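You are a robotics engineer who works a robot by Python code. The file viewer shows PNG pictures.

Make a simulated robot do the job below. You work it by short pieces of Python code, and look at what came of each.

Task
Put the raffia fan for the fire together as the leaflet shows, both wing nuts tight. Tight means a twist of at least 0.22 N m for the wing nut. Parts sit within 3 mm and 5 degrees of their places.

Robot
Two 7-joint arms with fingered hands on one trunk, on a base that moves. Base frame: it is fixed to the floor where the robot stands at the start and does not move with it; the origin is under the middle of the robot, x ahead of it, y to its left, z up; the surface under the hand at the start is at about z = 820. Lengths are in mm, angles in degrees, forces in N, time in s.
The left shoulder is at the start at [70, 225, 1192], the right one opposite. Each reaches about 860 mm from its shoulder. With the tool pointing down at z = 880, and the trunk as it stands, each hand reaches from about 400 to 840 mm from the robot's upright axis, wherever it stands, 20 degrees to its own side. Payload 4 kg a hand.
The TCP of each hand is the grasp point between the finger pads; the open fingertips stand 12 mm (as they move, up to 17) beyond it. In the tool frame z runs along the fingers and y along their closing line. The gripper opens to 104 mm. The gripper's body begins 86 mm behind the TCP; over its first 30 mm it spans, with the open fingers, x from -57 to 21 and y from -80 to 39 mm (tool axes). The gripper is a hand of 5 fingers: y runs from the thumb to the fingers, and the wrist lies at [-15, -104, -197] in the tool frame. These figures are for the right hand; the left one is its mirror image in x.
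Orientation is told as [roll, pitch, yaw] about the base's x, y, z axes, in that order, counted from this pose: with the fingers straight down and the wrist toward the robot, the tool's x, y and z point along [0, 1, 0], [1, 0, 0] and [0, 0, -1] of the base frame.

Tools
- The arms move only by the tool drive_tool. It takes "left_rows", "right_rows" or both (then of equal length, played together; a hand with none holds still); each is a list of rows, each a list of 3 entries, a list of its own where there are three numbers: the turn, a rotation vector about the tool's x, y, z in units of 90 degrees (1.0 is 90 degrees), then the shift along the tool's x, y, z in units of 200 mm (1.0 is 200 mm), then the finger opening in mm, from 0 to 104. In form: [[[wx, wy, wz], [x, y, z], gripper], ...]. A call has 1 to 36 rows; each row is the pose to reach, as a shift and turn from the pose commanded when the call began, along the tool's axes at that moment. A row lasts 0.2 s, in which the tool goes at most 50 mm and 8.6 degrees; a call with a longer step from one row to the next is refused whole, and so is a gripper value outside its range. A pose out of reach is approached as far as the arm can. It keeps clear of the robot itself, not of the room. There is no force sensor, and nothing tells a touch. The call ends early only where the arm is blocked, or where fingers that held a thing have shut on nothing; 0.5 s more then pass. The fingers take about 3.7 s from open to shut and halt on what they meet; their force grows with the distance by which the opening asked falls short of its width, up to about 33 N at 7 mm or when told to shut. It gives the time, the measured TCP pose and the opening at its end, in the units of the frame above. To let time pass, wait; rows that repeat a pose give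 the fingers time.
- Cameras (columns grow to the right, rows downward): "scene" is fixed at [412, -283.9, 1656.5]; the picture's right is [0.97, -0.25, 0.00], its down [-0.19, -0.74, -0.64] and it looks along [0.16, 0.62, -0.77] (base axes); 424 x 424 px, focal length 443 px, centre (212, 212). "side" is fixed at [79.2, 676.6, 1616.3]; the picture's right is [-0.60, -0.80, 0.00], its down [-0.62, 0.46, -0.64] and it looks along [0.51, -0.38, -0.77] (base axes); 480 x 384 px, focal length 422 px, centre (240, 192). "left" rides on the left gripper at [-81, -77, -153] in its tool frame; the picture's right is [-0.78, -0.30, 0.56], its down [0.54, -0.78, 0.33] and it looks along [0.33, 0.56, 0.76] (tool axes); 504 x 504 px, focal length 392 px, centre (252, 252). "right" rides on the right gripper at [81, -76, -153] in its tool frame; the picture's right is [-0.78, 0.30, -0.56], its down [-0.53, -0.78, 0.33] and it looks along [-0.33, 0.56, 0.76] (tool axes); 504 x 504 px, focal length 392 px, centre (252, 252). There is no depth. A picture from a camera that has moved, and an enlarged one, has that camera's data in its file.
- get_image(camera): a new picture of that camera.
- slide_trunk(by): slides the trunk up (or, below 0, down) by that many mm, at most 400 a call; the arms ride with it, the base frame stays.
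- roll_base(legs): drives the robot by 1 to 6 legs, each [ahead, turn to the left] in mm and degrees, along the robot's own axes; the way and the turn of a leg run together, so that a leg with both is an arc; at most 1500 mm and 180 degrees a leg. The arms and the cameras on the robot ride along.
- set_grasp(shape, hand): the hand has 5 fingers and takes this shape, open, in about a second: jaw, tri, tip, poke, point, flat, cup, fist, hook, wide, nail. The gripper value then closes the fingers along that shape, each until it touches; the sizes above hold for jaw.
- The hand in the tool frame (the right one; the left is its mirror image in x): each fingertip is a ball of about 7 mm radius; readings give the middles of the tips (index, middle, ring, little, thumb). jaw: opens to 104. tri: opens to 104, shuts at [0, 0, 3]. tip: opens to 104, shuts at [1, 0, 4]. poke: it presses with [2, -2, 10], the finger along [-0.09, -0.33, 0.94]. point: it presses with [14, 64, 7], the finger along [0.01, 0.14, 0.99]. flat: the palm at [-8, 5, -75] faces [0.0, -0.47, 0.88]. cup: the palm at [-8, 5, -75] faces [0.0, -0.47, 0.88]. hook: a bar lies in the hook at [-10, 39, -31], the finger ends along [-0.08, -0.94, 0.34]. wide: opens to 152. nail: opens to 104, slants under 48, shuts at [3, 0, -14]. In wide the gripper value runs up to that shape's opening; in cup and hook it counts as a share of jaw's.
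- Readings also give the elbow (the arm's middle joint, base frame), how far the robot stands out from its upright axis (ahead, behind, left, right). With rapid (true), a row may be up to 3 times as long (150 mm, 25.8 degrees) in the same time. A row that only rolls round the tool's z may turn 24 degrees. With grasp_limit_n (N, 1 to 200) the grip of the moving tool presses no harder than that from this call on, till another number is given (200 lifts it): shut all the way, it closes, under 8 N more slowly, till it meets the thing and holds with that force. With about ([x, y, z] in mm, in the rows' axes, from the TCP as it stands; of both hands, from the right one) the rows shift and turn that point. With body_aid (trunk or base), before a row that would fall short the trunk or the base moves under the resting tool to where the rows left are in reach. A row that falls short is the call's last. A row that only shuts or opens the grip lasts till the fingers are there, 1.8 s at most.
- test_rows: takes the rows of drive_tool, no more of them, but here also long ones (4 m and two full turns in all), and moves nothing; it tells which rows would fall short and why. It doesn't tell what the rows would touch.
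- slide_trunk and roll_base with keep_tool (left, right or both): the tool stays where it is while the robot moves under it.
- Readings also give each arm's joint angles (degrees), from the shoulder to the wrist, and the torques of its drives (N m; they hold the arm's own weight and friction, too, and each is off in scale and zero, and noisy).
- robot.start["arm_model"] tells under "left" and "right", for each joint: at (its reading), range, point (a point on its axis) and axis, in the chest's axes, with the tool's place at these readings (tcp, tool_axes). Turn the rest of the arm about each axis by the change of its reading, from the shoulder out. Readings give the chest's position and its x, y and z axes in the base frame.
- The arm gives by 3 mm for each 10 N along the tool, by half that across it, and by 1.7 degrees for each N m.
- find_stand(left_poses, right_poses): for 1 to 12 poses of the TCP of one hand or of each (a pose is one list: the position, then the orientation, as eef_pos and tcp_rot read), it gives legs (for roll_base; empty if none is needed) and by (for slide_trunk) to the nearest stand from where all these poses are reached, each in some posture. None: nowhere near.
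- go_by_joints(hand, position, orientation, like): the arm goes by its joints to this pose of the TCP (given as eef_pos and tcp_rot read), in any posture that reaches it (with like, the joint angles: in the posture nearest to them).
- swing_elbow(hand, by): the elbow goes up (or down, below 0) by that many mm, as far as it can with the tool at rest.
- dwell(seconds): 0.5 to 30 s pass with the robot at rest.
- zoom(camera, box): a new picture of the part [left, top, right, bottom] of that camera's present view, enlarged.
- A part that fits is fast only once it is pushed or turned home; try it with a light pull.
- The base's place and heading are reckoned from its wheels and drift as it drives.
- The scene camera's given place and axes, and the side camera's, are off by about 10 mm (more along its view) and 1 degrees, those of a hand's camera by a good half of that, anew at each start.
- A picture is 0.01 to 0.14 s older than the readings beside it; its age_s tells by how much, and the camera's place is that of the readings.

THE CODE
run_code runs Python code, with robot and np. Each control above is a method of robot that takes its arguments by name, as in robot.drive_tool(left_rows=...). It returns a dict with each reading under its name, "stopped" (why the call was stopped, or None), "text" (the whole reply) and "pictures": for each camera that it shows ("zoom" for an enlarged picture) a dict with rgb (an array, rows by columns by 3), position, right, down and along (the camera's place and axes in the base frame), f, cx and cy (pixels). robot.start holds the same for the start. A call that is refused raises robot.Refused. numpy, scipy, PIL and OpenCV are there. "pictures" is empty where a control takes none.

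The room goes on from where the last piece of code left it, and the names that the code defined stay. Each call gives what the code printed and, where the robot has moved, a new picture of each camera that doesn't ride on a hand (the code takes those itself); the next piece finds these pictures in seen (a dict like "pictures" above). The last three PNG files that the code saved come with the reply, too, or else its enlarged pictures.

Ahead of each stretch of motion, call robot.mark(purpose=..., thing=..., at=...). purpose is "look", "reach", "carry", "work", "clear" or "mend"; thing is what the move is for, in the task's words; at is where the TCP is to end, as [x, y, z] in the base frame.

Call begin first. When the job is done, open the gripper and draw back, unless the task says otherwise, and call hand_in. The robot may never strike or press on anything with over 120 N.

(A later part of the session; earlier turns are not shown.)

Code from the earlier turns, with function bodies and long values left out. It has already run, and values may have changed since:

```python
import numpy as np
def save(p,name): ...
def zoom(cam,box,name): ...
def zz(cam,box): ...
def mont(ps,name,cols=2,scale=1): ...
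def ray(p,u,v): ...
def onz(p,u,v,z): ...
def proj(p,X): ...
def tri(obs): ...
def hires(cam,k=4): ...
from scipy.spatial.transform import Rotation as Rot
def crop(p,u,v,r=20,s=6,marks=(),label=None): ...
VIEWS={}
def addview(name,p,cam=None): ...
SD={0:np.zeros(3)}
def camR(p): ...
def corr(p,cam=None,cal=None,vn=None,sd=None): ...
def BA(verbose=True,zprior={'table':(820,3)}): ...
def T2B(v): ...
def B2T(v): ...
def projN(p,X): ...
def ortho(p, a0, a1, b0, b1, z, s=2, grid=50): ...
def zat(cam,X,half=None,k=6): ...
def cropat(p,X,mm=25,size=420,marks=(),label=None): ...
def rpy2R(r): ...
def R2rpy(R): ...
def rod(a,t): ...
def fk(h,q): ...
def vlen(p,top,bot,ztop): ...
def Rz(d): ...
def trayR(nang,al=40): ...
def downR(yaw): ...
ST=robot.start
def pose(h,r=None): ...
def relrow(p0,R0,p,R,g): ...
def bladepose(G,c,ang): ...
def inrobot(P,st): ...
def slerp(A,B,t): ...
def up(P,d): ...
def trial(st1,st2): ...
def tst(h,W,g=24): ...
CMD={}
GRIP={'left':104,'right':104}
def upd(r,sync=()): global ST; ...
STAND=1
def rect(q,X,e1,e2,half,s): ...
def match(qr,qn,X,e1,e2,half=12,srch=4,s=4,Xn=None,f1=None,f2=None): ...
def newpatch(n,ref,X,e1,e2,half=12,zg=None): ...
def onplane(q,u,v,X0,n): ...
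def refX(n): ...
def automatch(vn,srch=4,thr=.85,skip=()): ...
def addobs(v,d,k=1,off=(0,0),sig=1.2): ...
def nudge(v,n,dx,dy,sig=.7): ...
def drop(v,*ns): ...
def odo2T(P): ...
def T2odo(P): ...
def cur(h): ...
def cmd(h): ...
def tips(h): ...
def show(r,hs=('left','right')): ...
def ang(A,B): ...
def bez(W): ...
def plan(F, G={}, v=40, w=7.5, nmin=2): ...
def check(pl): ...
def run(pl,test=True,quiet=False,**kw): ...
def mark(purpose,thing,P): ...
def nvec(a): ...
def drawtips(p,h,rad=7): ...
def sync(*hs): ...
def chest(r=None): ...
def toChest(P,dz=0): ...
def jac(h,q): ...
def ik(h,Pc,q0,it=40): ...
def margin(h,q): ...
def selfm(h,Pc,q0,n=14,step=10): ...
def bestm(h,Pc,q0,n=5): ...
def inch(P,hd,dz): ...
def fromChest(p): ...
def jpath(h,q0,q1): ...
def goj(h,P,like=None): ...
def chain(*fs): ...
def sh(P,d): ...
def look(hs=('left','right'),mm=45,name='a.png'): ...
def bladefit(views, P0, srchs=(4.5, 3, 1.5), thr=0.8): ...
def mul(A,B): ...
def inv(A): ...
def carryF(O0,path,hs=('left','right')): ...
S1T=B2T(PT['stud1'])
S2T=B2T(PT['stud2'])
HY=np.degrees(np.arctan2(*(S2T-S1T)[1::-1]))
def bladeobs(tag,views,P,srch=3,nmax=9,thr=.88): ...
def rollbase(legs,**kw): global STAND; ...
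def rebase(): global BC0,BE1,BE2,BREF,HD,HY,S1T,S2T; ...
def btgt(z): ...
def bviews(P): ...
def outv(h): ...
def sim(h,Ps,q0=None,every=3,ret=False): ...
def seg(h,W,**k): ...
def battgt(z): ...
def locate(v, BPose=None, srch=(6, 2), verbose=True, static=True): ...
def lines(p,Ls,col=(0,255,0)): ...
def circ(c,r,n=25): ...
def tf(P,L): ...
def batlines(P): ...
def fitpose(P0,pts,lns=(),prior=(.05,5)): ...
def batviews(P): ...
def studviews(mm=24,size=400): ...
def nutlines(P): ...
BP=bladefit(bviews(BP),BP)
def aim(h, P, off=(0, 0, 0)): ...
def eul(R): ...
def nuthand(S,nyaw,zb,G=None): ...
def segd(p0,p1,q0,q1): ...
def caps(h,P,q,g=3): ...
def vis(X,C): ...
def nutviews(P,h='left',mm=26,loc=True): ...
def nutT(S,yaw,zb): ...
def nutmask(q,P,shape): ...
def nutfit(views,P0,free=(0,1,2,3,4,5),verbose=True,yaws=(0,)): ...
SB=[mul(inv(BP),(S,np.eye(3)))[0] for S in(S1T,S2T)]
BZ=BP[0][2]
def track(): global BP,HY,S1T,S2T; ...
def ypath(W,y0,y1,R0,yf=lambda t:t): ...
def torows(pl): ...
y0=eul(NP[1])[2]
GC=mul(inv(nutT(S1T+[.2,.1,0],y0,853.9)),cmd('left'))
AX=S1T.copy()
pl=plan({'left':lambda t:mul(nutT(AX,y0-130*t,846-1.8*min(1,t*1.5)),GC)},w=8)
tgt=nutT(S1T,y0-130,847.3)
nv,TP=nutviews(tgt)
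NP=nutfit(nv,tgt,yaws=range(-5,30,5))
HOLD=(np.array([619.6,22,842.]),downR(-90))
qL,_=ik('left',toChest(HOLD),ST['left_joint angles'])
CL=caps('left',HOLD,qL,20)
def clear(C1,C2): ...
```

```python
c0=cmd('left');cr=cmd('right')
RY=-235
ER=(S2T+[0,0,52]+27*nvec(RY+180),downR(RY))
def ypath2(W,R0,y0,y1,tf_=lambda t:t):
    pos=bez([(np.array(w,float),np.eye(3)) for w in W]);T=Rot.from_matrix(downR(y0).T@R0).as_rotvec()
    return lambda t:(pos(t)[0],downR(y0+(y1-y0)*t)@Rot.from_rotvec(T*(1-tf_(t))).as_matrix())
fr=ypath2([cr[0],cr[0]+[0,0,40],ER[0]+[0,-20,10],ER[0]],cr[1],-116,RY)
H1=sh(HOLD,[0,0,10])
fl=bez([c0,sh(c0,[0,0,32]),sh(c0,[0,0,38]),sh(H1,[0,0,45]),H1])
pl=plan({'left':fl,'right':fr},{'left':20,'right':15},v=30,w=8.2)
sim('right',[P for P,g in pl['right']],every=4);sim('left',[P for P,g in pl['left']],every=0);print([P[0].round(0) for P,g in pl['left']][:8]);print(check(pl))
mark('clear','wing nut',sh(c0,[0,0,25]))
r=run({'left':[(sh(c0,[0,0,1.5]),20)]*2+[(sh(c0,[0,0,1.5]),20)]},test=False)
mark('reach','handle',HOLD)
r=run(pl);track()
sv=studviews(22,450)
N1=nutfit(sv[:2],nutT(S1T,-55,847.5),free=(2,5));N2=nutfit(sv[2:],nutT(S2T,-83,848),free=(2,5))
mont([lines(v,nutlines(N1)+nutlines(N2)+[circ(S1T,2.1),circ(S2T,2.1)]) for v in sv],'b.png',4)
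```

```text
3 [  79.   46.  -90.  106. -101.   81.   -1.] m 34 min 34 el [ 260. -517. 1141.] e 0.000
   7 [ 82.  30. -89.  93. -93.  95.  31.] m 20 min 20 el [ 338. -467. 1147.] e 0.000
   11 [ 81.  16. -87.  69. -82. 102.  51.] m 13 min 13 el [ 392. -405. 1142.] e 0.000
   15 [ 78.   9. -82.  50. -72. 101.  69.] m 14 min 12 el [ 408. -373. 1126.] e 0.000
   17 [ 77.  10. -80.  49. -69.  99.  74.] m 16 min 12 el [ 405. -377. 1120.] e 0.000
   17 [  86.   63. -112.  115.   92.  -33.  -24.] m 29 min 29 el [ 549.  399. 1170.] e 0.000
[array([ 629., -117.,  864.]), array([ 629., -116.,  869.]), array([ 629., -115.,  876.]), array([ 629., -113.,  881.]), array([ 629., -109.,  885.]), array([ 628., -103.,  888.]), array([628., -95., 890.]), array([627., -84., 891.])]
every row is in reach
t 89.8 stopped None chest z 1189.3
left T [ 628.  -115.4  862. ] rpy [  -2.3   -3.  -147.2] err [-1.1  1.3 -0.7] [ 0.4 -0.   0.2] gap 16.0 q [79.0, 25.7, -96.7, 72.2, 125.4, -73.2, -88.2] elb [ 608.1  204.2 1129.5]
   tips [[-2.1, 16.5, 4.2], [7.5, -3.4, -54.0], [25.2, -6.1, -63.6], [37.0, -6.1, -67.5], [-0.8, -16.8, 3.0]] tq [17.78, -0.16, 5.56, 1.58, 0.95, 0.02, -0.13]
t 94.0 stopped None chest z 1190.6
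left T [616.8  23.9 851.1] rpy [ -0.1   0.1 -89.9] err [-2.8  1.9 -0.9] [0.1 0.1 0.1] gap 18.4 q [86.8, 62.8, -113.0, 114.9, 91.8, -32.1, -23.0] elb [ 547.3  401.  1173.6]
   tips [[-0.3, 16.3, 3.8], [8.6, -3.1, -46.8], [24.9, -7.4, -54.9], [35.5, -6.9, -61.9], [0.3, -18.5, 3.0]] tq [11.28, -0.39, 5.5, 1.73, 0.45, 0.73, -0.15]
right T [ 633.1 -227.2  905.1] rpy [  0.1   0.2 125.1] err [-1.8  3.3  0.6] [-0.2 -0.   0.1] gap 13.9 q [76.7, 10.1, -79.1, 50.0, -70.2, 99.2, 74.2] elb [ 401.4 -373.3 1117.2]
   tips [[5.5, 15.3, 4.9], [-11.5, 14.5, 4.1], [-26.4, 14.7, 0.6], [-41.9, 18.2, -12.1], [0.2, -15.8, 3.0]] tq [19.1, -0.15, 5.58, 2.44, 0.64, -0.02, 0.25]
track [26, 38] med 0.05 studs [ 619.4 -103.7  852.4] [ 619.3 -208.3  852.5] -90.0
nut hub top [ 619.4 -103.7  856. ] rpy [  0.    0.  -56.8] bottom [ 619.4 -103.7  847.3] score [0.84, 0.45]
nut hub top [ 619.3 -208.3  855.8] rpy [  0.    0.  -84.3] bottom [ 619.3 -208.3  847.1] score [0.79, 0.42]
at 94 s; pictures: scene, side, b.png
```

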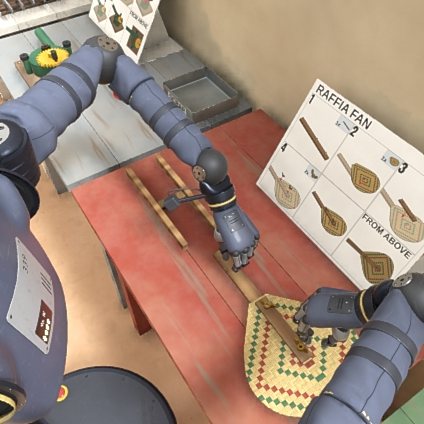

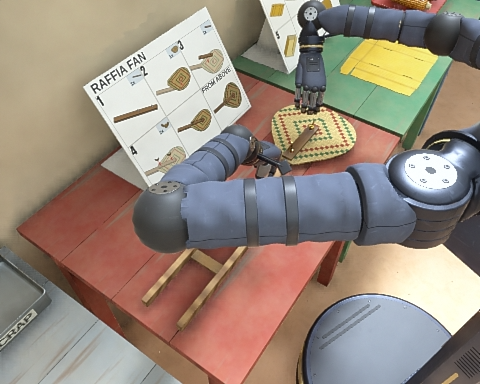

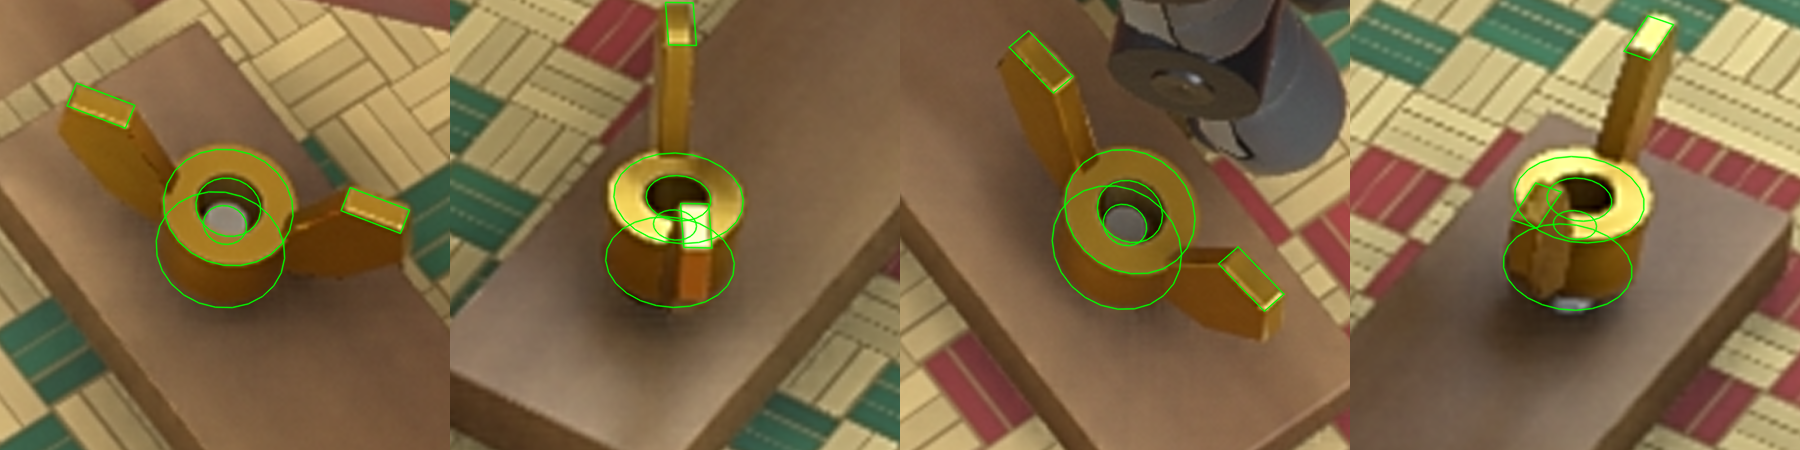

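```python
G=aim('left',(np.array([619.4,22,838.5]),downR(-90)));c0=cmd('left');tqL0=ST['left_joint torques']
mark('work','handle',G)
r=run({'left':[(slerp(c0,G,t),20) for t in(.4,.7,.9,1)]});print(tips('left')[[0,4]])
mark('reach','wing nut',sh(ER,[0,0,-40]))
r=upd(robot.set_grasp(shape='tip',hand='right'));GRIP['right']=r['right_finger_gap'];show(r)
track()
def nutpics(S,mm=22,size=500,cams=('left','right','scene','side'),relocate=('left','right')):
    X=T2B(S+[0,0,2]);out=[]
    for c in cams:
        z=zat(c,X,k=6 if c!='right' else 4)
        if c in('left','right'):
            if c in relocate:
                v=addview(c+'%d'%len(VIEWS),hires(c,2 if c=='right' else 3));TRUE[c]=locate(v,BP);LASTV[c]=v['name'];v['rgb']=None
            z['name']=LASTV[c]
        out.append(cropat(z,X,mm,size))
    return out
TRUE={};LASTV={}
p1=nutpics(S1T);p2=nutpics(S2T,relocate=());print(TRUE['right'][0]-cur('right')[0])
N1=nutT(S1T,-56.8,847.5);N2=nutT(S2T,-84,848)
mont([lines(v,nutlines(N1)+nutlines(N2)+[circ(S1T,2.1),circ(S2T,2.1)]) for v in p1[:2]+p2[:2]],'a.png',2)
```

```text
t 95.3 stopped None chest z 1189.0
left T [620.9  20.9 844.4] rpy [ -0.    0.3 -89.8] err [-1.3  0.7  5. ] [0.4 0.1 0.3] gap 20.9 q [85.7, 61.5, -112.9, 113.3, 91.8, -31.5, -23.4] elb [ 549.7  396.9 1169.7]
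   tips [[-0.4, 15.7, 4.4], [8.6, -3.1, -46.8], [24.9, -7.4, -54.9], [35.5, -6.9, -61.9], [-0.9, -19.0, 3.3]] tq [8.49, -1.32, 2.83, 0.61, -0.11, 0.38, -0.21]
[[620.6   5.2 839.9]
 [619.9  39.9 841.2]]
t 96.2 stopped None chest z 1189.0
left T [620.9  20.3 844.3] rpy [  0.   -0.1 -89.9] err [-1.3  0.2  4.9] [-0.   0.1  0.2] gap 19.6 q [85.5, 61.7, -112.8, 113.3, 92.0, -31.1, -23.8] elb [ 547.4  396.6 1170.2]
   tips [[-0.4, 15.7, 4.4], [8.6, -3.1, -46.8], [24.9, -7.4, -54.9], [35.5, -6.9, -61.9], [-0.2, -17.5, 3.3]] tq [7.57, 0.31, 2.96, 0.77, -0.09, 0.29, -0.28]
right T [ 632.2 -225.1  904.3] rpy [  0.1   0.2 125.1] err [-2.7  5.4 -0.2] [-0.2 -0.   0.1] gap 102.3 q [76.7, 10.1, -79.1, 50.1, -70.2, 99.2, 74.2] elb [ 402.1 -372.5 1120.2]
   tips [[0.8, 56.6, 2.9], [-9.6, -2.4, -45.7], [-24.9, -8.1, -51.1], [-35.8, -9.1, -57.6], [-0.3, -57.5, 2.5]] tq [19.53, -0.06, 5.52, 2.29, 0.55, -0.09, 0.21]
track [29, 39] med 0.05 studs [ 619.5 -103.8  852.4] [ 619.4 -208.4  852.5] -90.1
locate 29 0 med 0.01 [0.07, 0.03, 0.06] [-1.2 -1.4 -1.2]
locate 34 1 med 0.03 [0.0, 0.04, -0.06] [-0.5 -0.7  0. ]
[-0.7 -0.5  0.1]
at 96 s; pictures: scene, side, a.png
```

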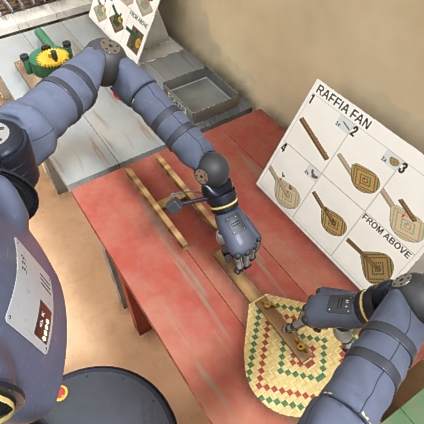

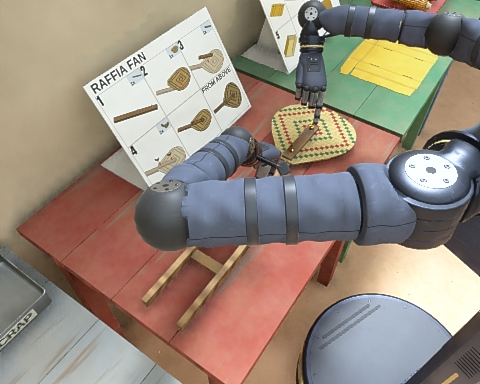

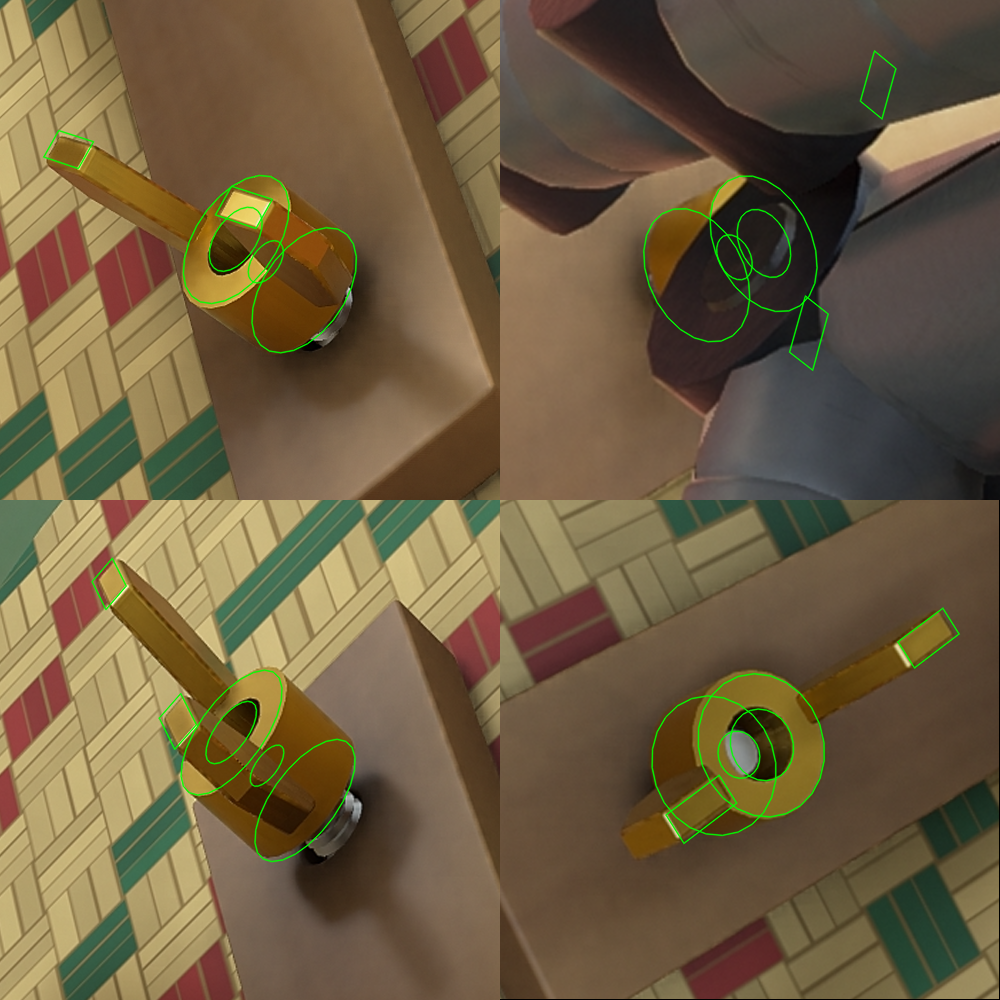

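```python
CMD['right']=T2odo(TRUE['right'])
def zfit(views,S,yaw,z,yaws=(0,)):
    P=nutfit(views,nutT(S,yaw,z),free=(2,5),verbose=False,yaws=yaws);return P
N1=zfit([p1[0],p1[2]],S1T,-56.8,847.5);N2=zfit([p2[0],p2[2]],S2T,-84,848);print(N1[0],eul(N1[1]),N2[0],eul(N2[1]))
IX=np.array([.5,27,4.])
def fing(S,a,rho,z,yaw=None):
    R=downR(RY if yaw is None else yaw);return (np.array([S[0],S[1],z])+rho*nvec(a)-R@IX,R)
A=fing(S2T,186,16.5,860.5);c0=cmd('right')
ts=np.linspace(0,1,12)[1:];f=bez([c0,sh(A,[0,0,25]),A])
L=[(f(3*t*t-2*t**3),40) for t in ts]
angs=list(np.arange(186-20,-310,-28.))+[-322]
L+=[(fing(S2T,a,16.5,860.5-1.5*max(0,128-a)/360),40) for a in angs];print(len(L))
mark('work','wing nut',L[-1][0])
r=run({'right':L});track();print(tips('right')[0]-S2T)
p2=nutpics(S2T);N2=zfit([p2[0],p2[2]],S2T,6,846.3,yaws=range(0,180,6));print(N2[0],eul(N2[1]))
mont([lines(v,nutlines(N2)+[circ(S2T,2.1)]) for v in p2],'a.png',2)
```

```text
[ 619.5 -103.8  856. ] [  0.    0.  -57.3] [ 619.4 -208.4  855.5] [  0.    0.  -84.4]
29
t 103.7 stopped None chest z 1189.0
right T [ 647.8 -222.3  863.9] rpy [  0.1   0.1 125.2] err [-0.4 -2.3  1.3] [-0.1  0.   0.2] gap 40.0 q [74.7, 3.6, -80.8, 37.2, -72.0, 98.1, 66.5] elb [ 419.2 -337.4 1105. ]
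   tips [[0.0, 28.1, 4.2], [-9.6, -3.8, -46.9], [-24.1, -7.6, -55.4], [-36.8, -7.9, -60.9], [0.7, -28.5, 3.2]] tq [20.14, -0.26, 4.12, 2.34, 0.39, -0.11, 0.26]
Traceback (most recent call last):
  File "code72", line 15, in <module>
    r=run({'right':L});track();print(tips('right')[0]-S2T)
                       ~~~~~^^
  File "code58", line 14, in track
    so=least_squares(res,np.zeros(3),loss='cauchy',f_scale=.5);c=c+[so.x[0],so.x[1],0];y+=so.x[2]
  File "code58", line 13, in res
    def res(x): return np.concatenate([(proj(qs[k],T2B(c+[x[0],x[1],0]+Rz(y+x[2])@tilt@[a,b,0]))-uv)*np.linalg.norm(p-qs[k]['position'])/qs[k]['f'] for k,a,b,uv in ob])
                       ~~~~~~~~~~~~~~^^^^^^^^^^^^^^^^^^^^^^^^^^^^^^^^^^^^^^^^^^^^^^^^^^^^^^^^^^^^^^^^^^^^^^^^^^^^^^^^^^^^^^^^^^^^^^^^^^^^^^^^^^^^^^^^^^^^^^^^^^^^^^^^^^^
ValueError: need at least one array to concatenate
at 104 s; pictures: scene, side, 571_zoom.png, 572_zoom.png
```

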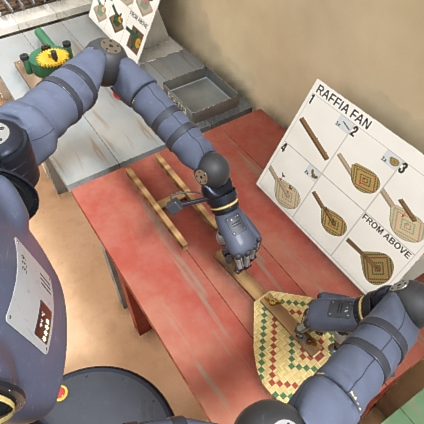

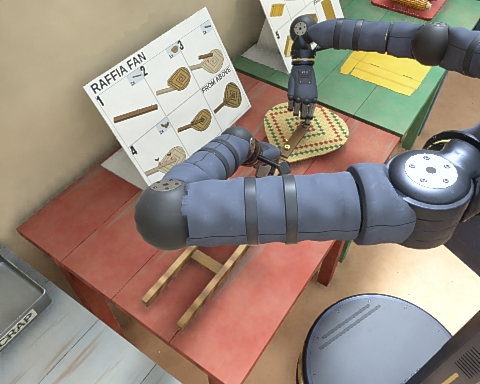

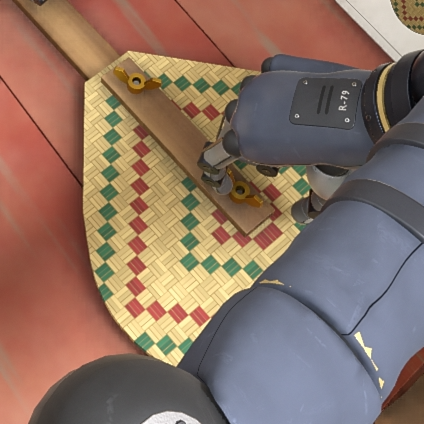

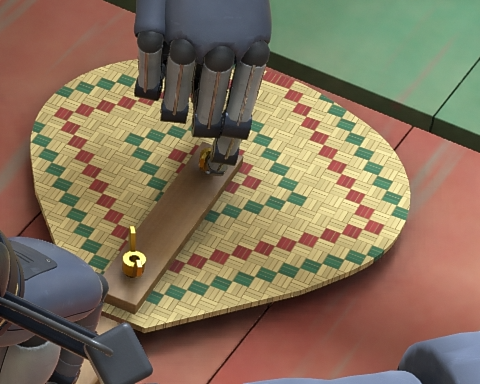

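```python
vs=bviews(BP);a=B2T(onz(corr(vs[0]),137,80.5,856));b=B2T(onz(corr(vs[0]),241,188,856.5));print(a,b)
def reinit(a,b):
    global BP
    y=np.degrees(np.arctan2(*(b-a)[1::-1]));R=Rz(y-HY)@BP[1];c=np.array(b,float)-R@SB[1];c[2]=BZ;BP=(c,R)
reinit(a,b);track();print(tips('right')[0]-S2T);show(ST,('left',))
p2=nutpics(S2T);N2=zfit([p2[0],p2[1]],S2T,6,847.5,yaws=range(0,180,6));print(N2[0],eul(N2[1]))
mont([lines(v,nutlines(N2)+[circ(S2T,2.1)]) for v in p2],'a.png',2)
```

```text
[ 634.1 -103.5  856. ] [ 643.  -207.5  856.5]
track [18, 36] med 0.04 studs [ 633.3 -103.8  852.4] [ 641.6 -208.1  852.5] -85.4
[-10.    8.7   7.2]
t 103.7 stopped None chest z 1189.0
left T [620.6  19.9 843. ] rpy [  0.4   0.2 -89.9] err [-1.7 -0.2  3.6] [ 0.3 -0.3  0.2] gap 19.7 q [85.7, 61.5, -113.0, 113.4, 90.9, -31.1, -22.9] elb [ 548.7  396.3 1168.4]
   tips [[-0.9, 14.2, 2.8], [9.3, -4.4, -47.2], [25.6, -6.5, -55.9], [37.0, -8.0, -63.0], [-0.3, -17.0, 2.4]] tq [7.07, -0.31, 2.22, 0.97, 0.2, 0.09, -0.17]
locate 29 0 med 0.02 [-0.02, 0.08, -0.02] [-1.  -0.4 -0.9]
locate 23 0 med 0.02 [0.03, 0.11, -0.08] [-0.1 -0.8  0.5]
[ 641.6 -208.1  856.1] [ 0.   0.  96.8]
at 104 s; pictures: a.png
```

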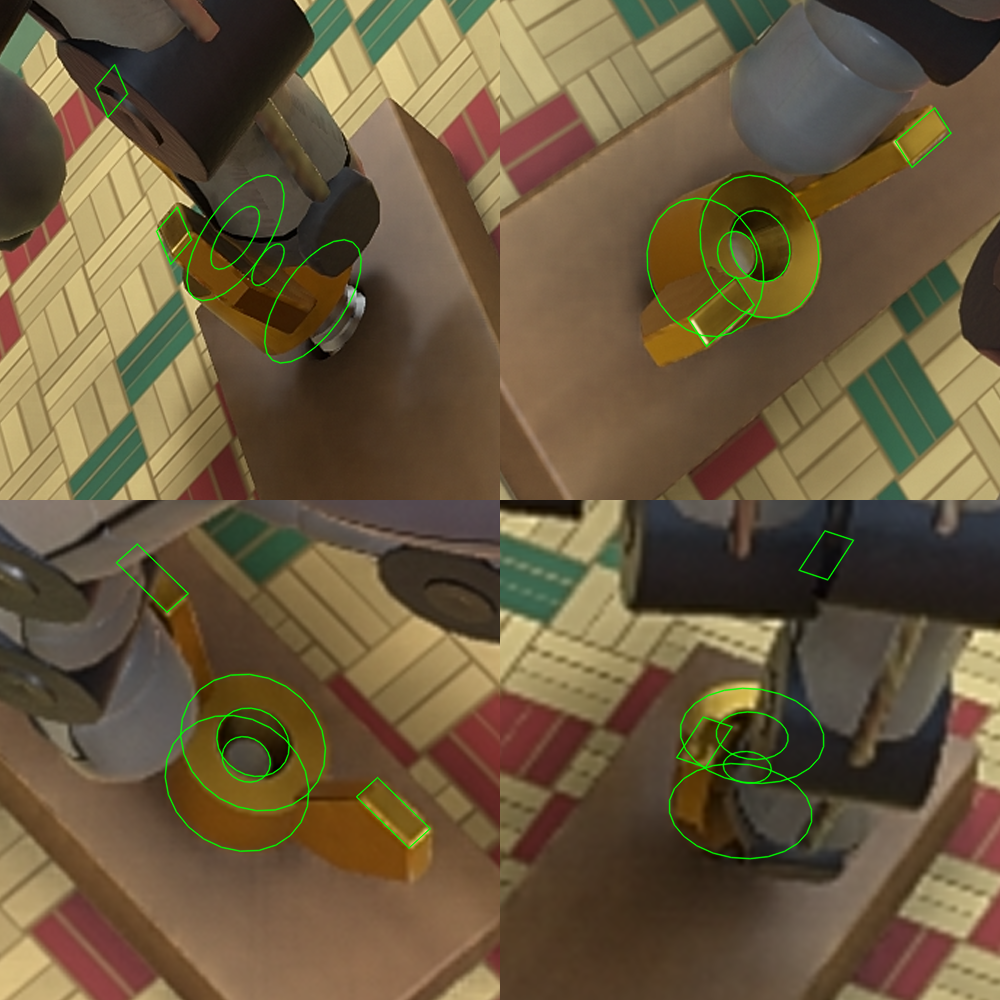

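```python
print(TRUE['right'][0],cmd('right')[0])
def tw(S,yaw,z): return (np.array([S[0],S[1],z]),downR(yaw))
for nm,S in(('s2',S2T),('s2 back',np.array([620,-208,0.])),('s1',S1T),('s1 back',np.array([620,-104,0.]))):
    ys=[-222,-250,-280,-300,-305,-310,-300,-270,-240,-220,-200,-185,-170,-155,-140,-125,-110,-100,-90,-110,-140,-170,-200,-230,-260,-290,-300]
    print(nm,check({'right':[(tw(S,y,864),17) for y in ys]})[:300])
```

```text
[ 647.4 -223.   864.5] [ 648.3 -220.1  862.6]
s2 every row is in reach
s2 back every row is in reach
s1 right hand would fall short: row 12, 13, 14, 15, 16, 17, 18, 19, 20, 21, 22, 23 (row 12: the arm would meet the robot's body; short by 0.0 mm and 14.0 degrees; another posture of the arm reaches the last pose; with body_aid the robot looks for a place from which the rows are in reach)
s1 back right hand would fall short: row 13, 14, 15, 16, 17, 18, 19, 20, 21, 22 (row 13: the arm would meet the robot's body; short by 0.0 mm and 7.0 degrees; another posture of the arm reaches the last pose; with body_aid the robot looks for a place from which the rows are in reach)
at 104 s; pictures: scene, side
```

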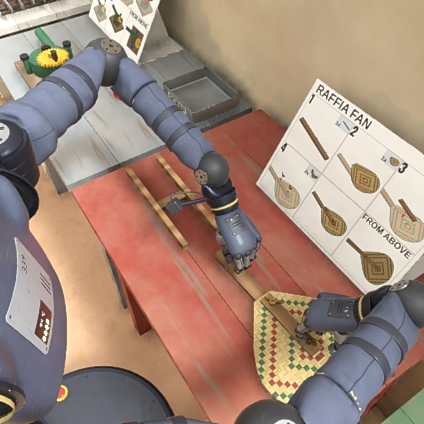

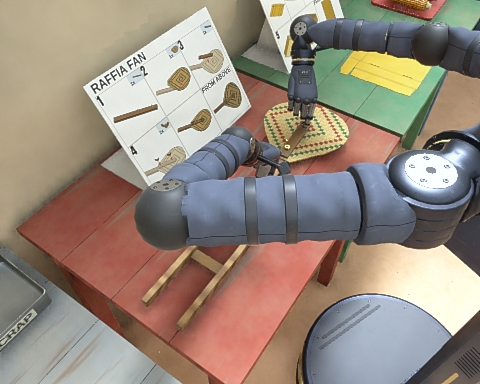

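```python
OFFR=np.array([.5,1.5,-1.])
A=sh(tw(S2T,-216,862.5),OFFR);c0=cmd('right')
mark('mend','wing nut',A)
r=run({'right':[(slerp(c0,A,t),g) for t,g in((.3,40),(.65,30),(1,20),(1,20))]+[(A,0)]},grasp_limit_n=8)
track();print(tips('right')[[0,4]]-S2T)
def roll(h,y1,step,g,P=None):
    P=P or cmd(h);y0=YAW[h];n=int(np.ceil(abs(y1-y0)/step+1.2));wt=np.array([min(1,(i+1)/2.,(n-i)/2.6) for i in range(n)]);s=np.cumsum(wt)/wt.sum()
    return [((P[0],P[1]@Rz(-(y1-y0)*t)),g) for t in s]
YAW={'right':-216}
mark('work','wing nut',A)
r=run({'right':roll('right',-305,11,0)});YAW['right']=-305
track();print(tips('right')[[0,4]]-S2T)
p2=nutpics(S2T);N2=zfit([p2[0],p2[1]],S2T,6,847.5,yaws=range(0,180,6));print(N2[0],eul(N2[1]))
mont([lines(v,nutlines(nutT(S2T,eul(N2[1])[2],848))) for v in p2],'a.png',2)
```

```text
t 106.4 stopped None chest z 1189.0
right T [ 642.7 -207.2  865. ] rpy [ -0.1  -0.2 144.1] err [ 0.5 -0.6  3.5] [0.2 0.1 0.1] gap 6.8 q [76.2, -4.6, -84.4, 27.7, -74.8, 106.5, 48.4] elb [ 433.8 -294.6 1113.6]
   tips [[2.1, 5.0, 2.4], [-9.3, -2.9, -51.6], [-25.9, -6.8, -59.2], [-36.1, -8.2, -65.0], [0.0, -8.3, 1.4]] tq [18.85, -0.41, 3.06, 1.57, 0.04, -0.36, 0.19]
track [6, 35] med 0.03 studs [ 633.4 -104.   852.4] [ 641.8 -208.2  852.5] -85.4
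[[-4.4  2.3 10.1]
 [ 7.6 -3.8 11.1]]
t 108.9 stopped None chest z 1189.4
right T [ 644.5 -207.   865.3] rpy [-0.2 -0.3 55.4] err [ 2.4 -0.3  3.8] [ 0.1 -0.3  0.4] gap 5.9 q [75.1, 29.2, -90.4, 84.9, -85.6, 47.1, 151.8] elb [ 334.1 -458.5 1113.9]
   tips [[2.3, 3.8, 2.2], [-9.0, -3.8, -56.1], [-24.9, -5.9, -63.5], [-35.9, -7.2, -68.5], [-2.2, -6.9, 0.9]] tq [16.12, 1.39, 5.87, 2.0, -0.05, -0.5, 0.25]
track [15, 35] med 0.05 studs [ 633.5 -104.1  852.4] [ 642.1 -208.4  852.5] -85.3
[[ 2.7  5.8 10.6]
 [ 0.3 -5.5 11.9]]
locate 25 0 med 0.01 [-0.03, 0.08, 0.0] [-1.1 -0.5 -1. ]
locate 14 6 med 0.03 [-0.05, -0.1, -0.05] [-1.8  0.  -0.6]
[ 642.1 -208.4  855.6] [ 0.   0.  15.3]
at 109 s; pictures: scene, side, a.png
```

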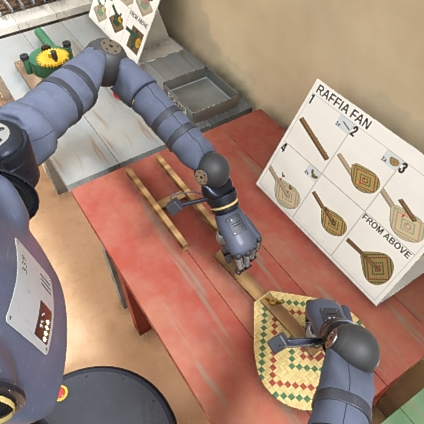

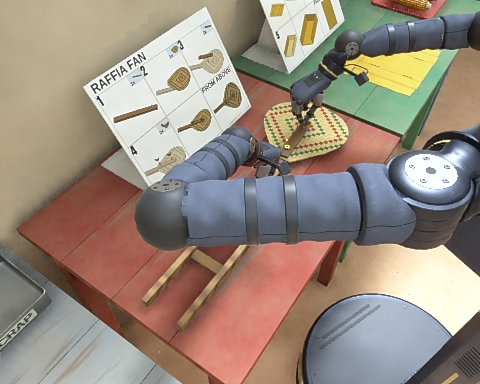

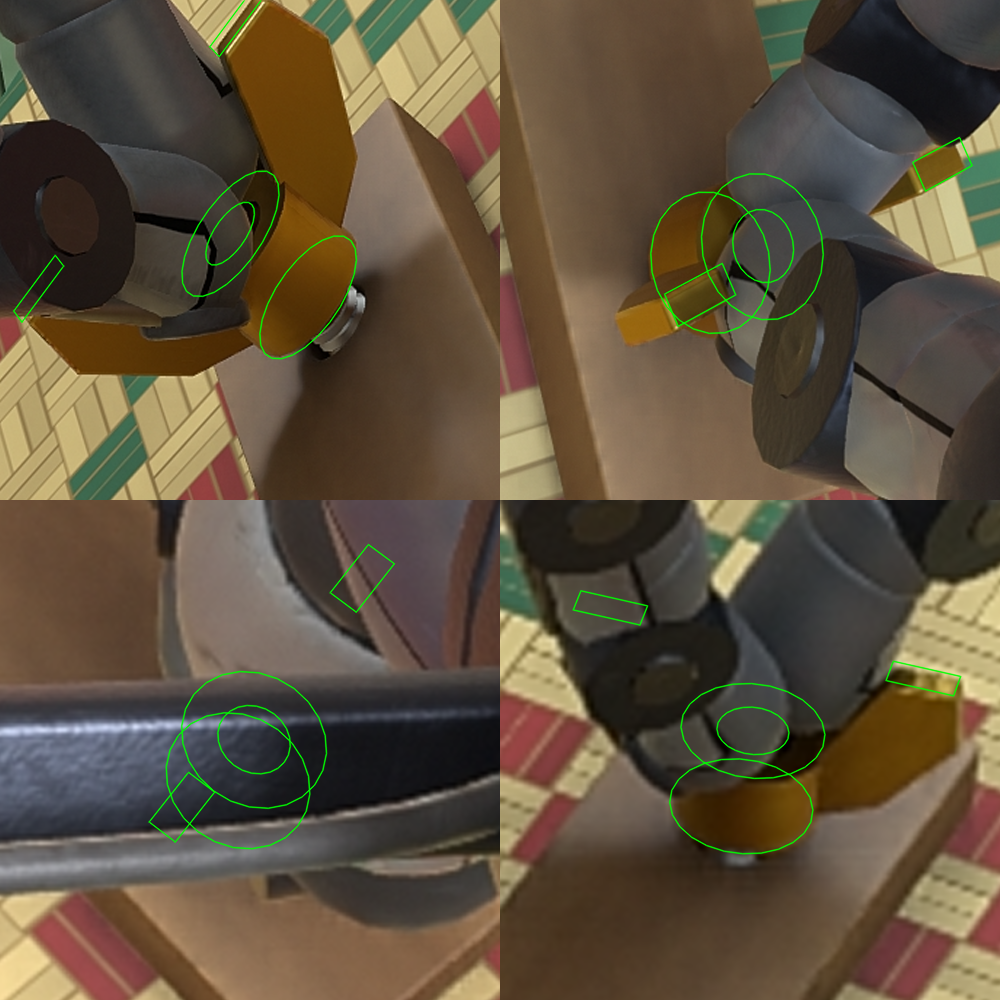

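```python
OFFR=np.array([0,.5,0])
def backrows(S,y0,y1,z,g=17):
    c=cmd('right')[0];top=z+20;T=np.array([S[0],S[1],0])+OFFR
    L=[(tw((c+T)/2,y0+3,c[2]+9),g),(tw(T,y0+11,top),g)]
    a,b=y0+11,y1-10;n=int(np.ceil((b-a)/22));L+=[(tw(T,a+(b-a)*(i+1)/n,top),g) for i in range(n)]
    return L+[(tw(T,y1-3,top-4),g),(tw(T,y1,z+6),g),(tw(T,y1,z),g)]
def turnrows(S,y0,y1,z,g=17,step=16):
    T=np.array([S[0],S[1],0])+OFFR;n=int(np.ceil(abs(y1-y0)/step+1.2));wt=np.array([min(1,(i+1)/2.,(n-i)/2.6) for i in range(n)]);s=np.cumsum(wt)/wt.sum()
    return [(tw(T,y0+(y1-y0)*t,z),g) for t in s]
mark('work','wing nut',tw(S2T,0,862.5))
r=run({'right':backrows(S2T,-305,-108,862.5)},grasp_limit_n=200);YAW['right']=-108
def status(S_i,yaw,z,name='a.png'):
    global S1T,S2T
    track();S=(S1T,S2T)[S_i-1];pz=nutpics(S,size=420);N=zfit([pz[0],pz[1]],S,yaw,z,yaws=range(-90,90,6))
    print('nut bottom %.1f yaw %.1f (to fan %.1f)'%(N[0][2]-8.7,eul(N[1])[2],(eul(N[1])[2]-HY)%180),'tcp-stud',TRUE['right'][0]-S,'true-cmd',TRUE['right'][0]-cmd('right')[0])
    mont([lines(v,nutlines(nutT(S,eul(N[1])[2],z))) for v in pz],name,4);return N,pz
N2,pz=status(2,15,847.5)
```

```text
t 112.0 stopped None chest z 1189.6
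right T [ 641.9 -209.6  863.8] rpy [   0.     0.1 -107.7] err [-0.2 -1.7  1.3] [ 0.1 -0.   0.3] gap 15.5 q [81.5, -3.2, -101.8, 62.8, -109.2, 109.1, -27.7] elb [ 436.4 -306.9 1138.7]
   tips [[0.3, 15.3, 3.6], [-9.0, -4.0, -48.0], [-25.3, -6.5, -55.4], [-36.4, -9.1, -62.3], [0.3, -16.4, 2.9]] tq [17.51, -1.09, 5.43, 0.82, -0.34, 0.47, 0.27]
track [15, 32] med 0.03 studs [ 633.3 -104.2  852.4] [ 641.8 -208.4  852.5] -85.4
locate 27 0 med 0.02 [-0.03, -0.17, 0.01] [ 0.4 -0.1 -0.2]
locate 20 0 med 0.02 [-0.08, 0.24, -0.1] [0.8 0.4 0.6]
nut bottom 846.8 yaw 16.3 (to fan 101.7) tcp-stud [ 0.3 -0.9 12.4] true-cmd [ 0.  -1.4  2.4]
at 112 s; pictures: scene, side, a.png
```

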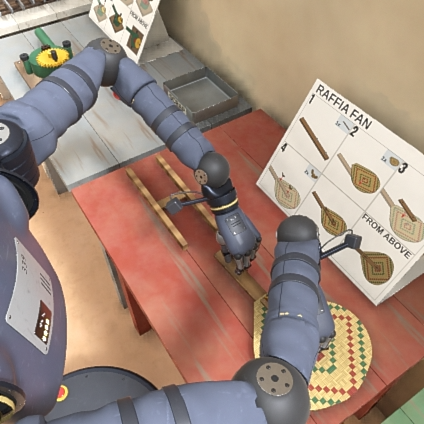

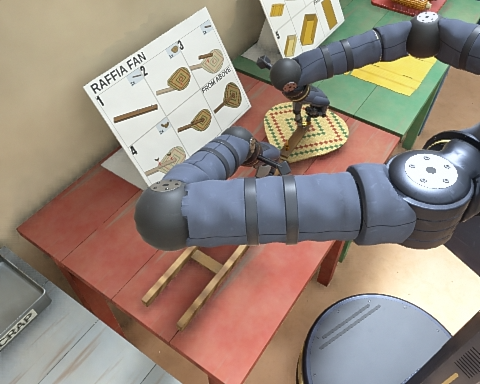

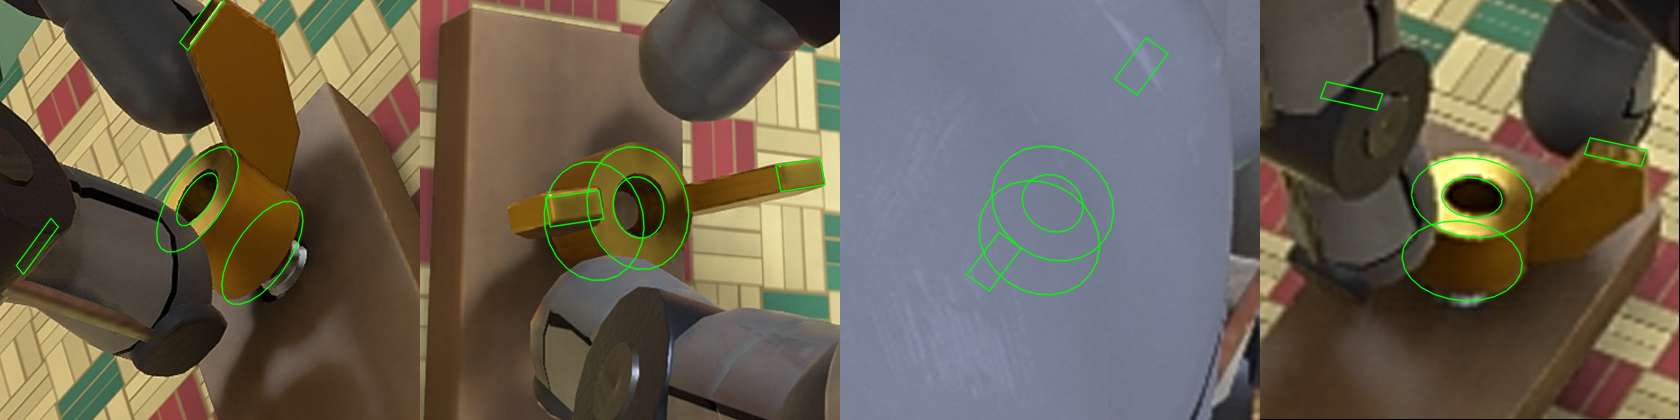

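```python
r=run({'right':[(tw(S2T+OFFR,-112,861),17)]+turnrows(S2T,-112,-305,861)})
N2,pz=status(2,20,846.8)
```

```text
t 116.2 stopped None chest z 1187.9
right T [ 644.1 -208.2  862.6] rpy [ 0.   0.1 55.2] err [ 2.3 -0.3  1.6] [-0.1  0.1  0.2] gap 11.3 q [71.6, 29.0, -85.5, 84.4, -88.9, 50.2, 151.7] elb [ 332.4 -457.3 1096.2]
   tips [[1.0, 13.2, 4.9], [-7.9, -4.3, -49.1], [-25.1, -7.0, -57.2], [-35.1, -8.5, -63.0], [-0.9, -13.9, 3.2]] tq [16.71, -0.15, 7.31, 2.36, 0.13, -0.96, 0.24]
track [15, 34] med 0.04 studs [ 633.9 -104.3  852.4] [ 642.7 -208.5  852.5] -85.2
locate 24 0 med 0.01 [-0.0, 0.02, -0.02] [ 0.1 -1.   0.1]
locate 13 6 med 0.03 [0.0, -0.04, -0.0] [-0.4 -0.3  1. ]
nut bottom 846.5 yaw 23.2 (to fan 108.4) tcp-stud [ 1.   0.1 11.1] true-cmd [ 2.  -0.5  2.6]
at 116 s; pictures: scene, side, a.png
```

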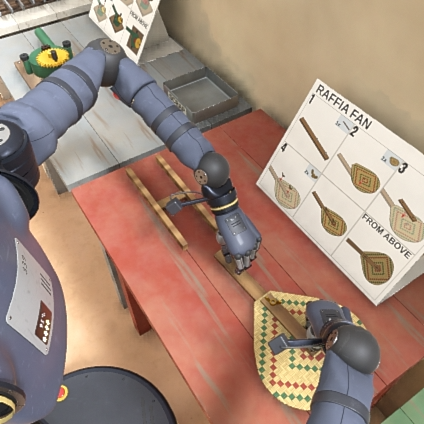

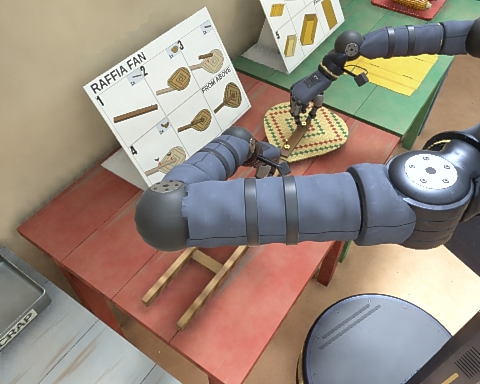

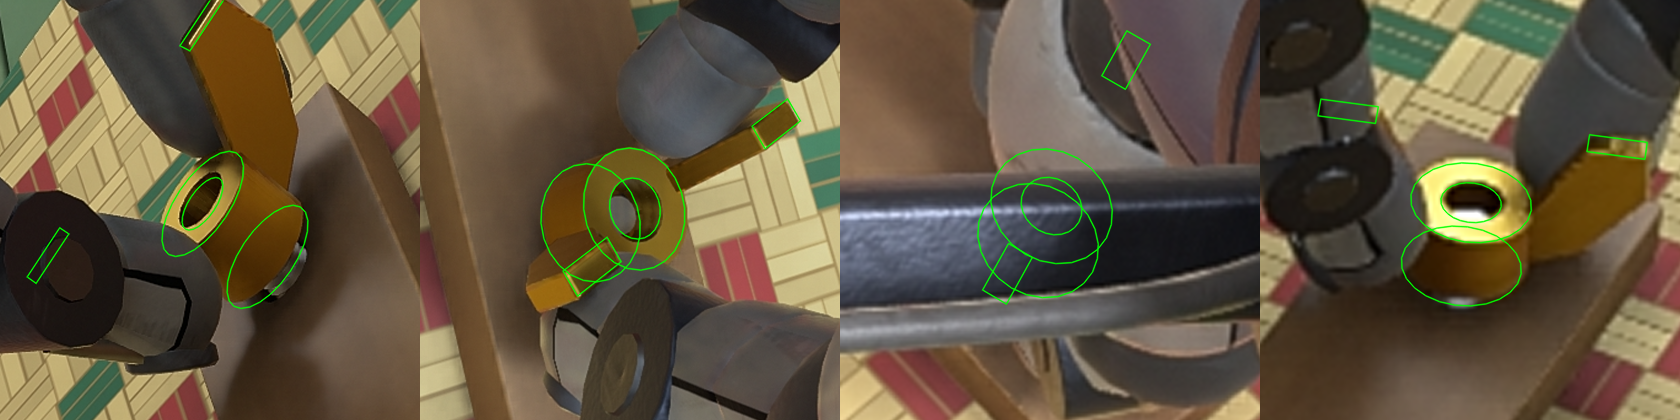

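```python
OFFR=np.array([-.8,.7,0])
r=run({'right':backrows(S2T,-305,-106,860.2,20)+turnrows(S2T,-106,-305,860.2,20)})
N2,pz=status(2,20,846)
```

```text
t 122.3 stopped None chest z 1189.3
right T [ 644.8 -208.3  863. ] rpy [-0.  -0.2 54.7] err [ 2.9 -0.5  2.8] [ 0.2 -0.1 -0.3] gap 15.2 q [68.7, 28.7, -81.1, 84.5, -92.0, 52.7, 152.2] elb [ 327.3 -456.6 1083.3]
   tips [[1.0, 12.3, 3.6], [-7.3, -2.5, -55.3], [-24.6, -6.9, -61.2], [-36.1, -6.8, -67.8], [-0.7, -8.4, 0.5]] tq [16.13, 2.07, 6.03, 2.2, -0.09, -0.34, 0.21]
track [15, 34] med 0.05 studs [ 634.  -104.4  852.4] [ 642.8 -208.7  852.5] -85.2
locate 26 0 med 0.01 [-0.06, 0.03, 0.07] [-0.5 -0.7 -0.2]
locate 13 6 med 0.02 [-0.07, -0.17, -0.09] [-1.8 -1.4  1.3]
nut bottom 846.0 yaw 24.5 (to fan 109.7) tcp-stud [ 0.3 -0.9 12. ] true-cmd [ 1.2 -1.7  4.3]
at 122 s; pictures: scene, side, a.png
```

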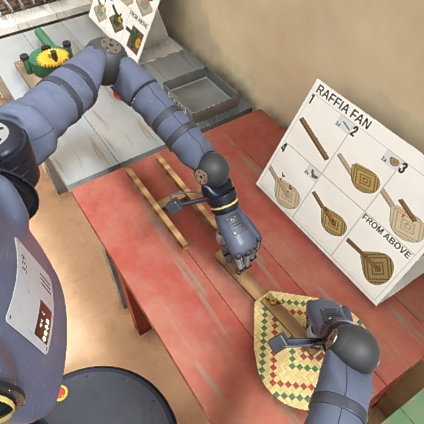

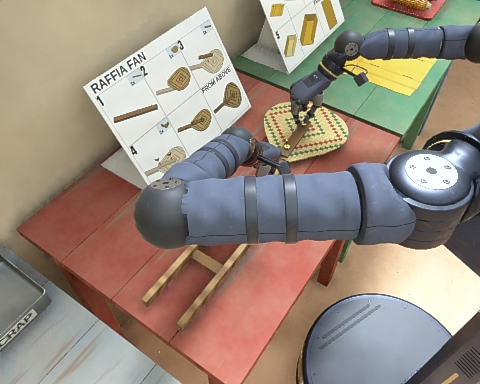

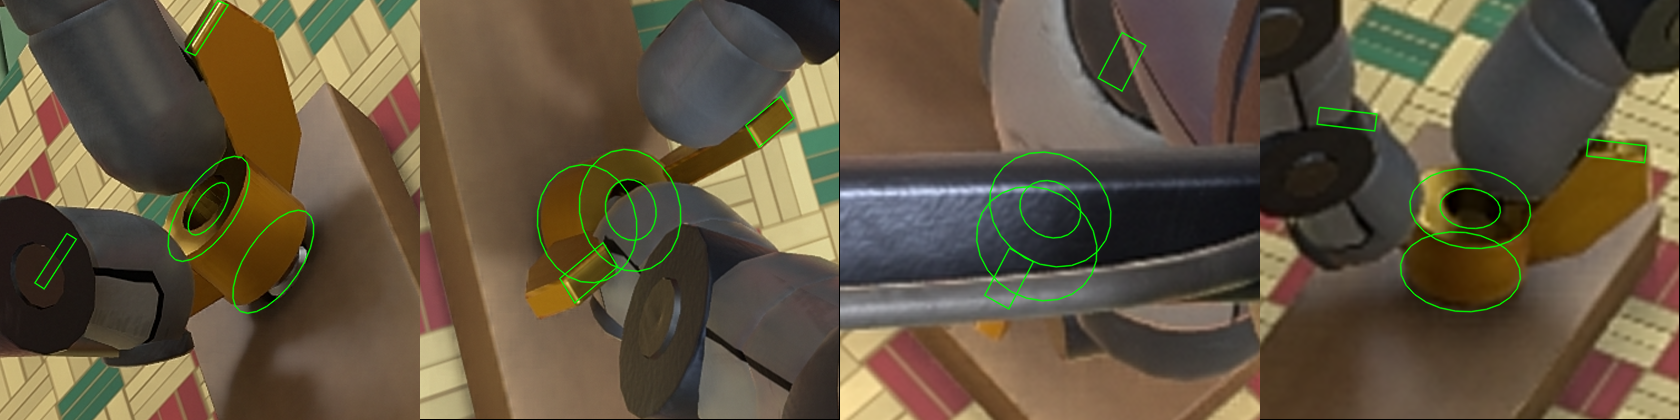

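```python
OFFR=np.array([-.8,1.2,0])
def backrows(S,y0,y1,z,g=20,top=877):
    c=cmd('right')[0];T=np.array([S[0],S[1],0])+OFFR
    L=[(tw((c+T)/2,y0+5,c[2]+8),g),(tw(T,y0+13,top),g)]
    a,b=y0+13,y1-10;n=int(np.ceil((b-a)/22));L+=[(tw(T,a+(b-a)*(i+1)/n,top),g) for i in range(n)]
    return L+[(tw(T,y1-3,top-4),g),(tw(T,y1,z+6),g),(tw(T,y1,z),g)]
r=run({'right':backrows(S2T,-305,-104,856,20,879)+turnrows(S2T,-104,-305,856,20)})
N2,pz=status(2,20,845.2)
```

```text
Traceback (most recent call last):
  File "code79", line 8, in <module>
    r=run({'right':backrows(S2T,-305,-104,856,20,879)+turnrows(S2T,-104,-305,856,20)})
  File "code17", line 43, in run
    if not t.startswith('every row'): raise RuntimeError(t)
                                      ^^^^^^^^^^^^^^^^^^^^^
RuntimeError: right hand would fall short: row 20 (row 20: joint 6 at its end (1 is at the shoulder); short by 3.0 mm and 8.0 degrees; another posture of the arm reaches the last pose; with body_aid the robot looks for a place from which the rows are in reach)
at 122 s; pictures: scene, side
```

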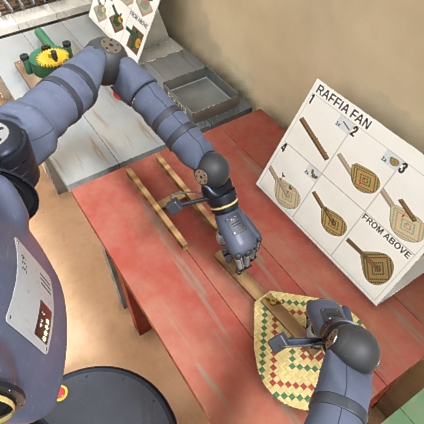

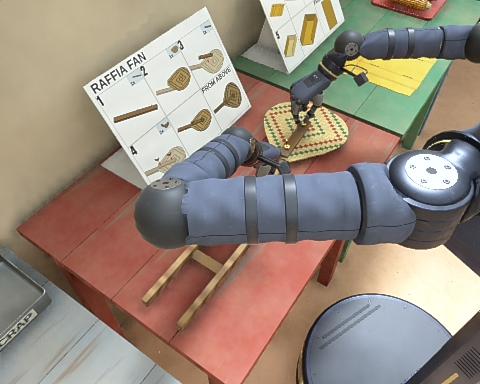

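```python
bs=odo2T((np.array(ST['robot x, y, heading'][:2]+[0.]),np.eye(3)))[0];hd0=ST['robot x, y, heading'][2]-18.5+np.degrees(SD[STAND][2]);print(bs,hd0)
for hd in(hd0,-10,0,10):
    q=np.array(ST['right_joint angles']);ql=np.array(ST['left_joint angles'])
    for t in np.linspace(0,1,6): q,_=ik('right',inch(tw(S2T,-305,875),hd0+(hd-hd0)*t,-2.5),q);ql,_=ik('left',inch(cur('left'),hd0+(hd-hd0)*t,-2.5),ql)
    print('hd',hd,'left',ql.round(0))
    for nm,S in(('s2',S2T),('s1',S1T)):
        Q=[]
        for y in list(range(-305,-104,10))+list(range(-105,-306,-10)):
            q,_=ik('right',inch(tw(S,y,858),hd,-2.5),q);Q.append(q)
        print('  ',nm,np.min(Q,0).round(0),np.max(Q,0).round(0))
```

```text
[138.9  11.4   0. ] -21.979787954081765
hd -21.979787954081765 left [  87.   62. -114.  114.   92.  -31.  -24.]
   s2 [  68.  -45. -109.  -70. -103.   52.  -28.] [ 85.  28. -74.  85. -56. 115. 152.]
   s1 [  59.  -61. -120.  -74. -115.   44.  -70.] [ 83.  18. -73.  89. -54. 115. 173.]
hd -10 left [  85.   44. -110.  104.   99.  -34.  -30.]
   s2 [  66.   10. -105.   51. -105.   48.  -19.] [ 84.  47. -77.  97. -69. 114. 160.]
   s1 [  68.   -3. -107.   48. -109.   46.  -12.] [ 84.  36. -82. 101. -69. 113. 181.]
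hd 0 left [  83.   30. -107.   94.  104.  -38.  -37.]
   s2 [  62.   28. -101.   67. -106.   44.  -13.] [ 81.  63. -75. 106. -67. 115. 163.]
   s1 [  65.   13. -103.   65. -113.   45.   -4.] [ 82.  50. -80. 110. -68. 113. 187.]
hd 10 left [  81.   16. -103.   83.  109.  -43.  -44.]
   s2 [  58.   44.  -97.   79. -107.   37.   -8.] [ 77.  79. -74. 113. -64. 115. 165.]
   s1 [  60.   29.  -99.   78. -116.   42.    2.] [ 80.  65. -78. 118. -67. 114. 192.]
at 122 s; pictures: none, as the robot has not moved
```

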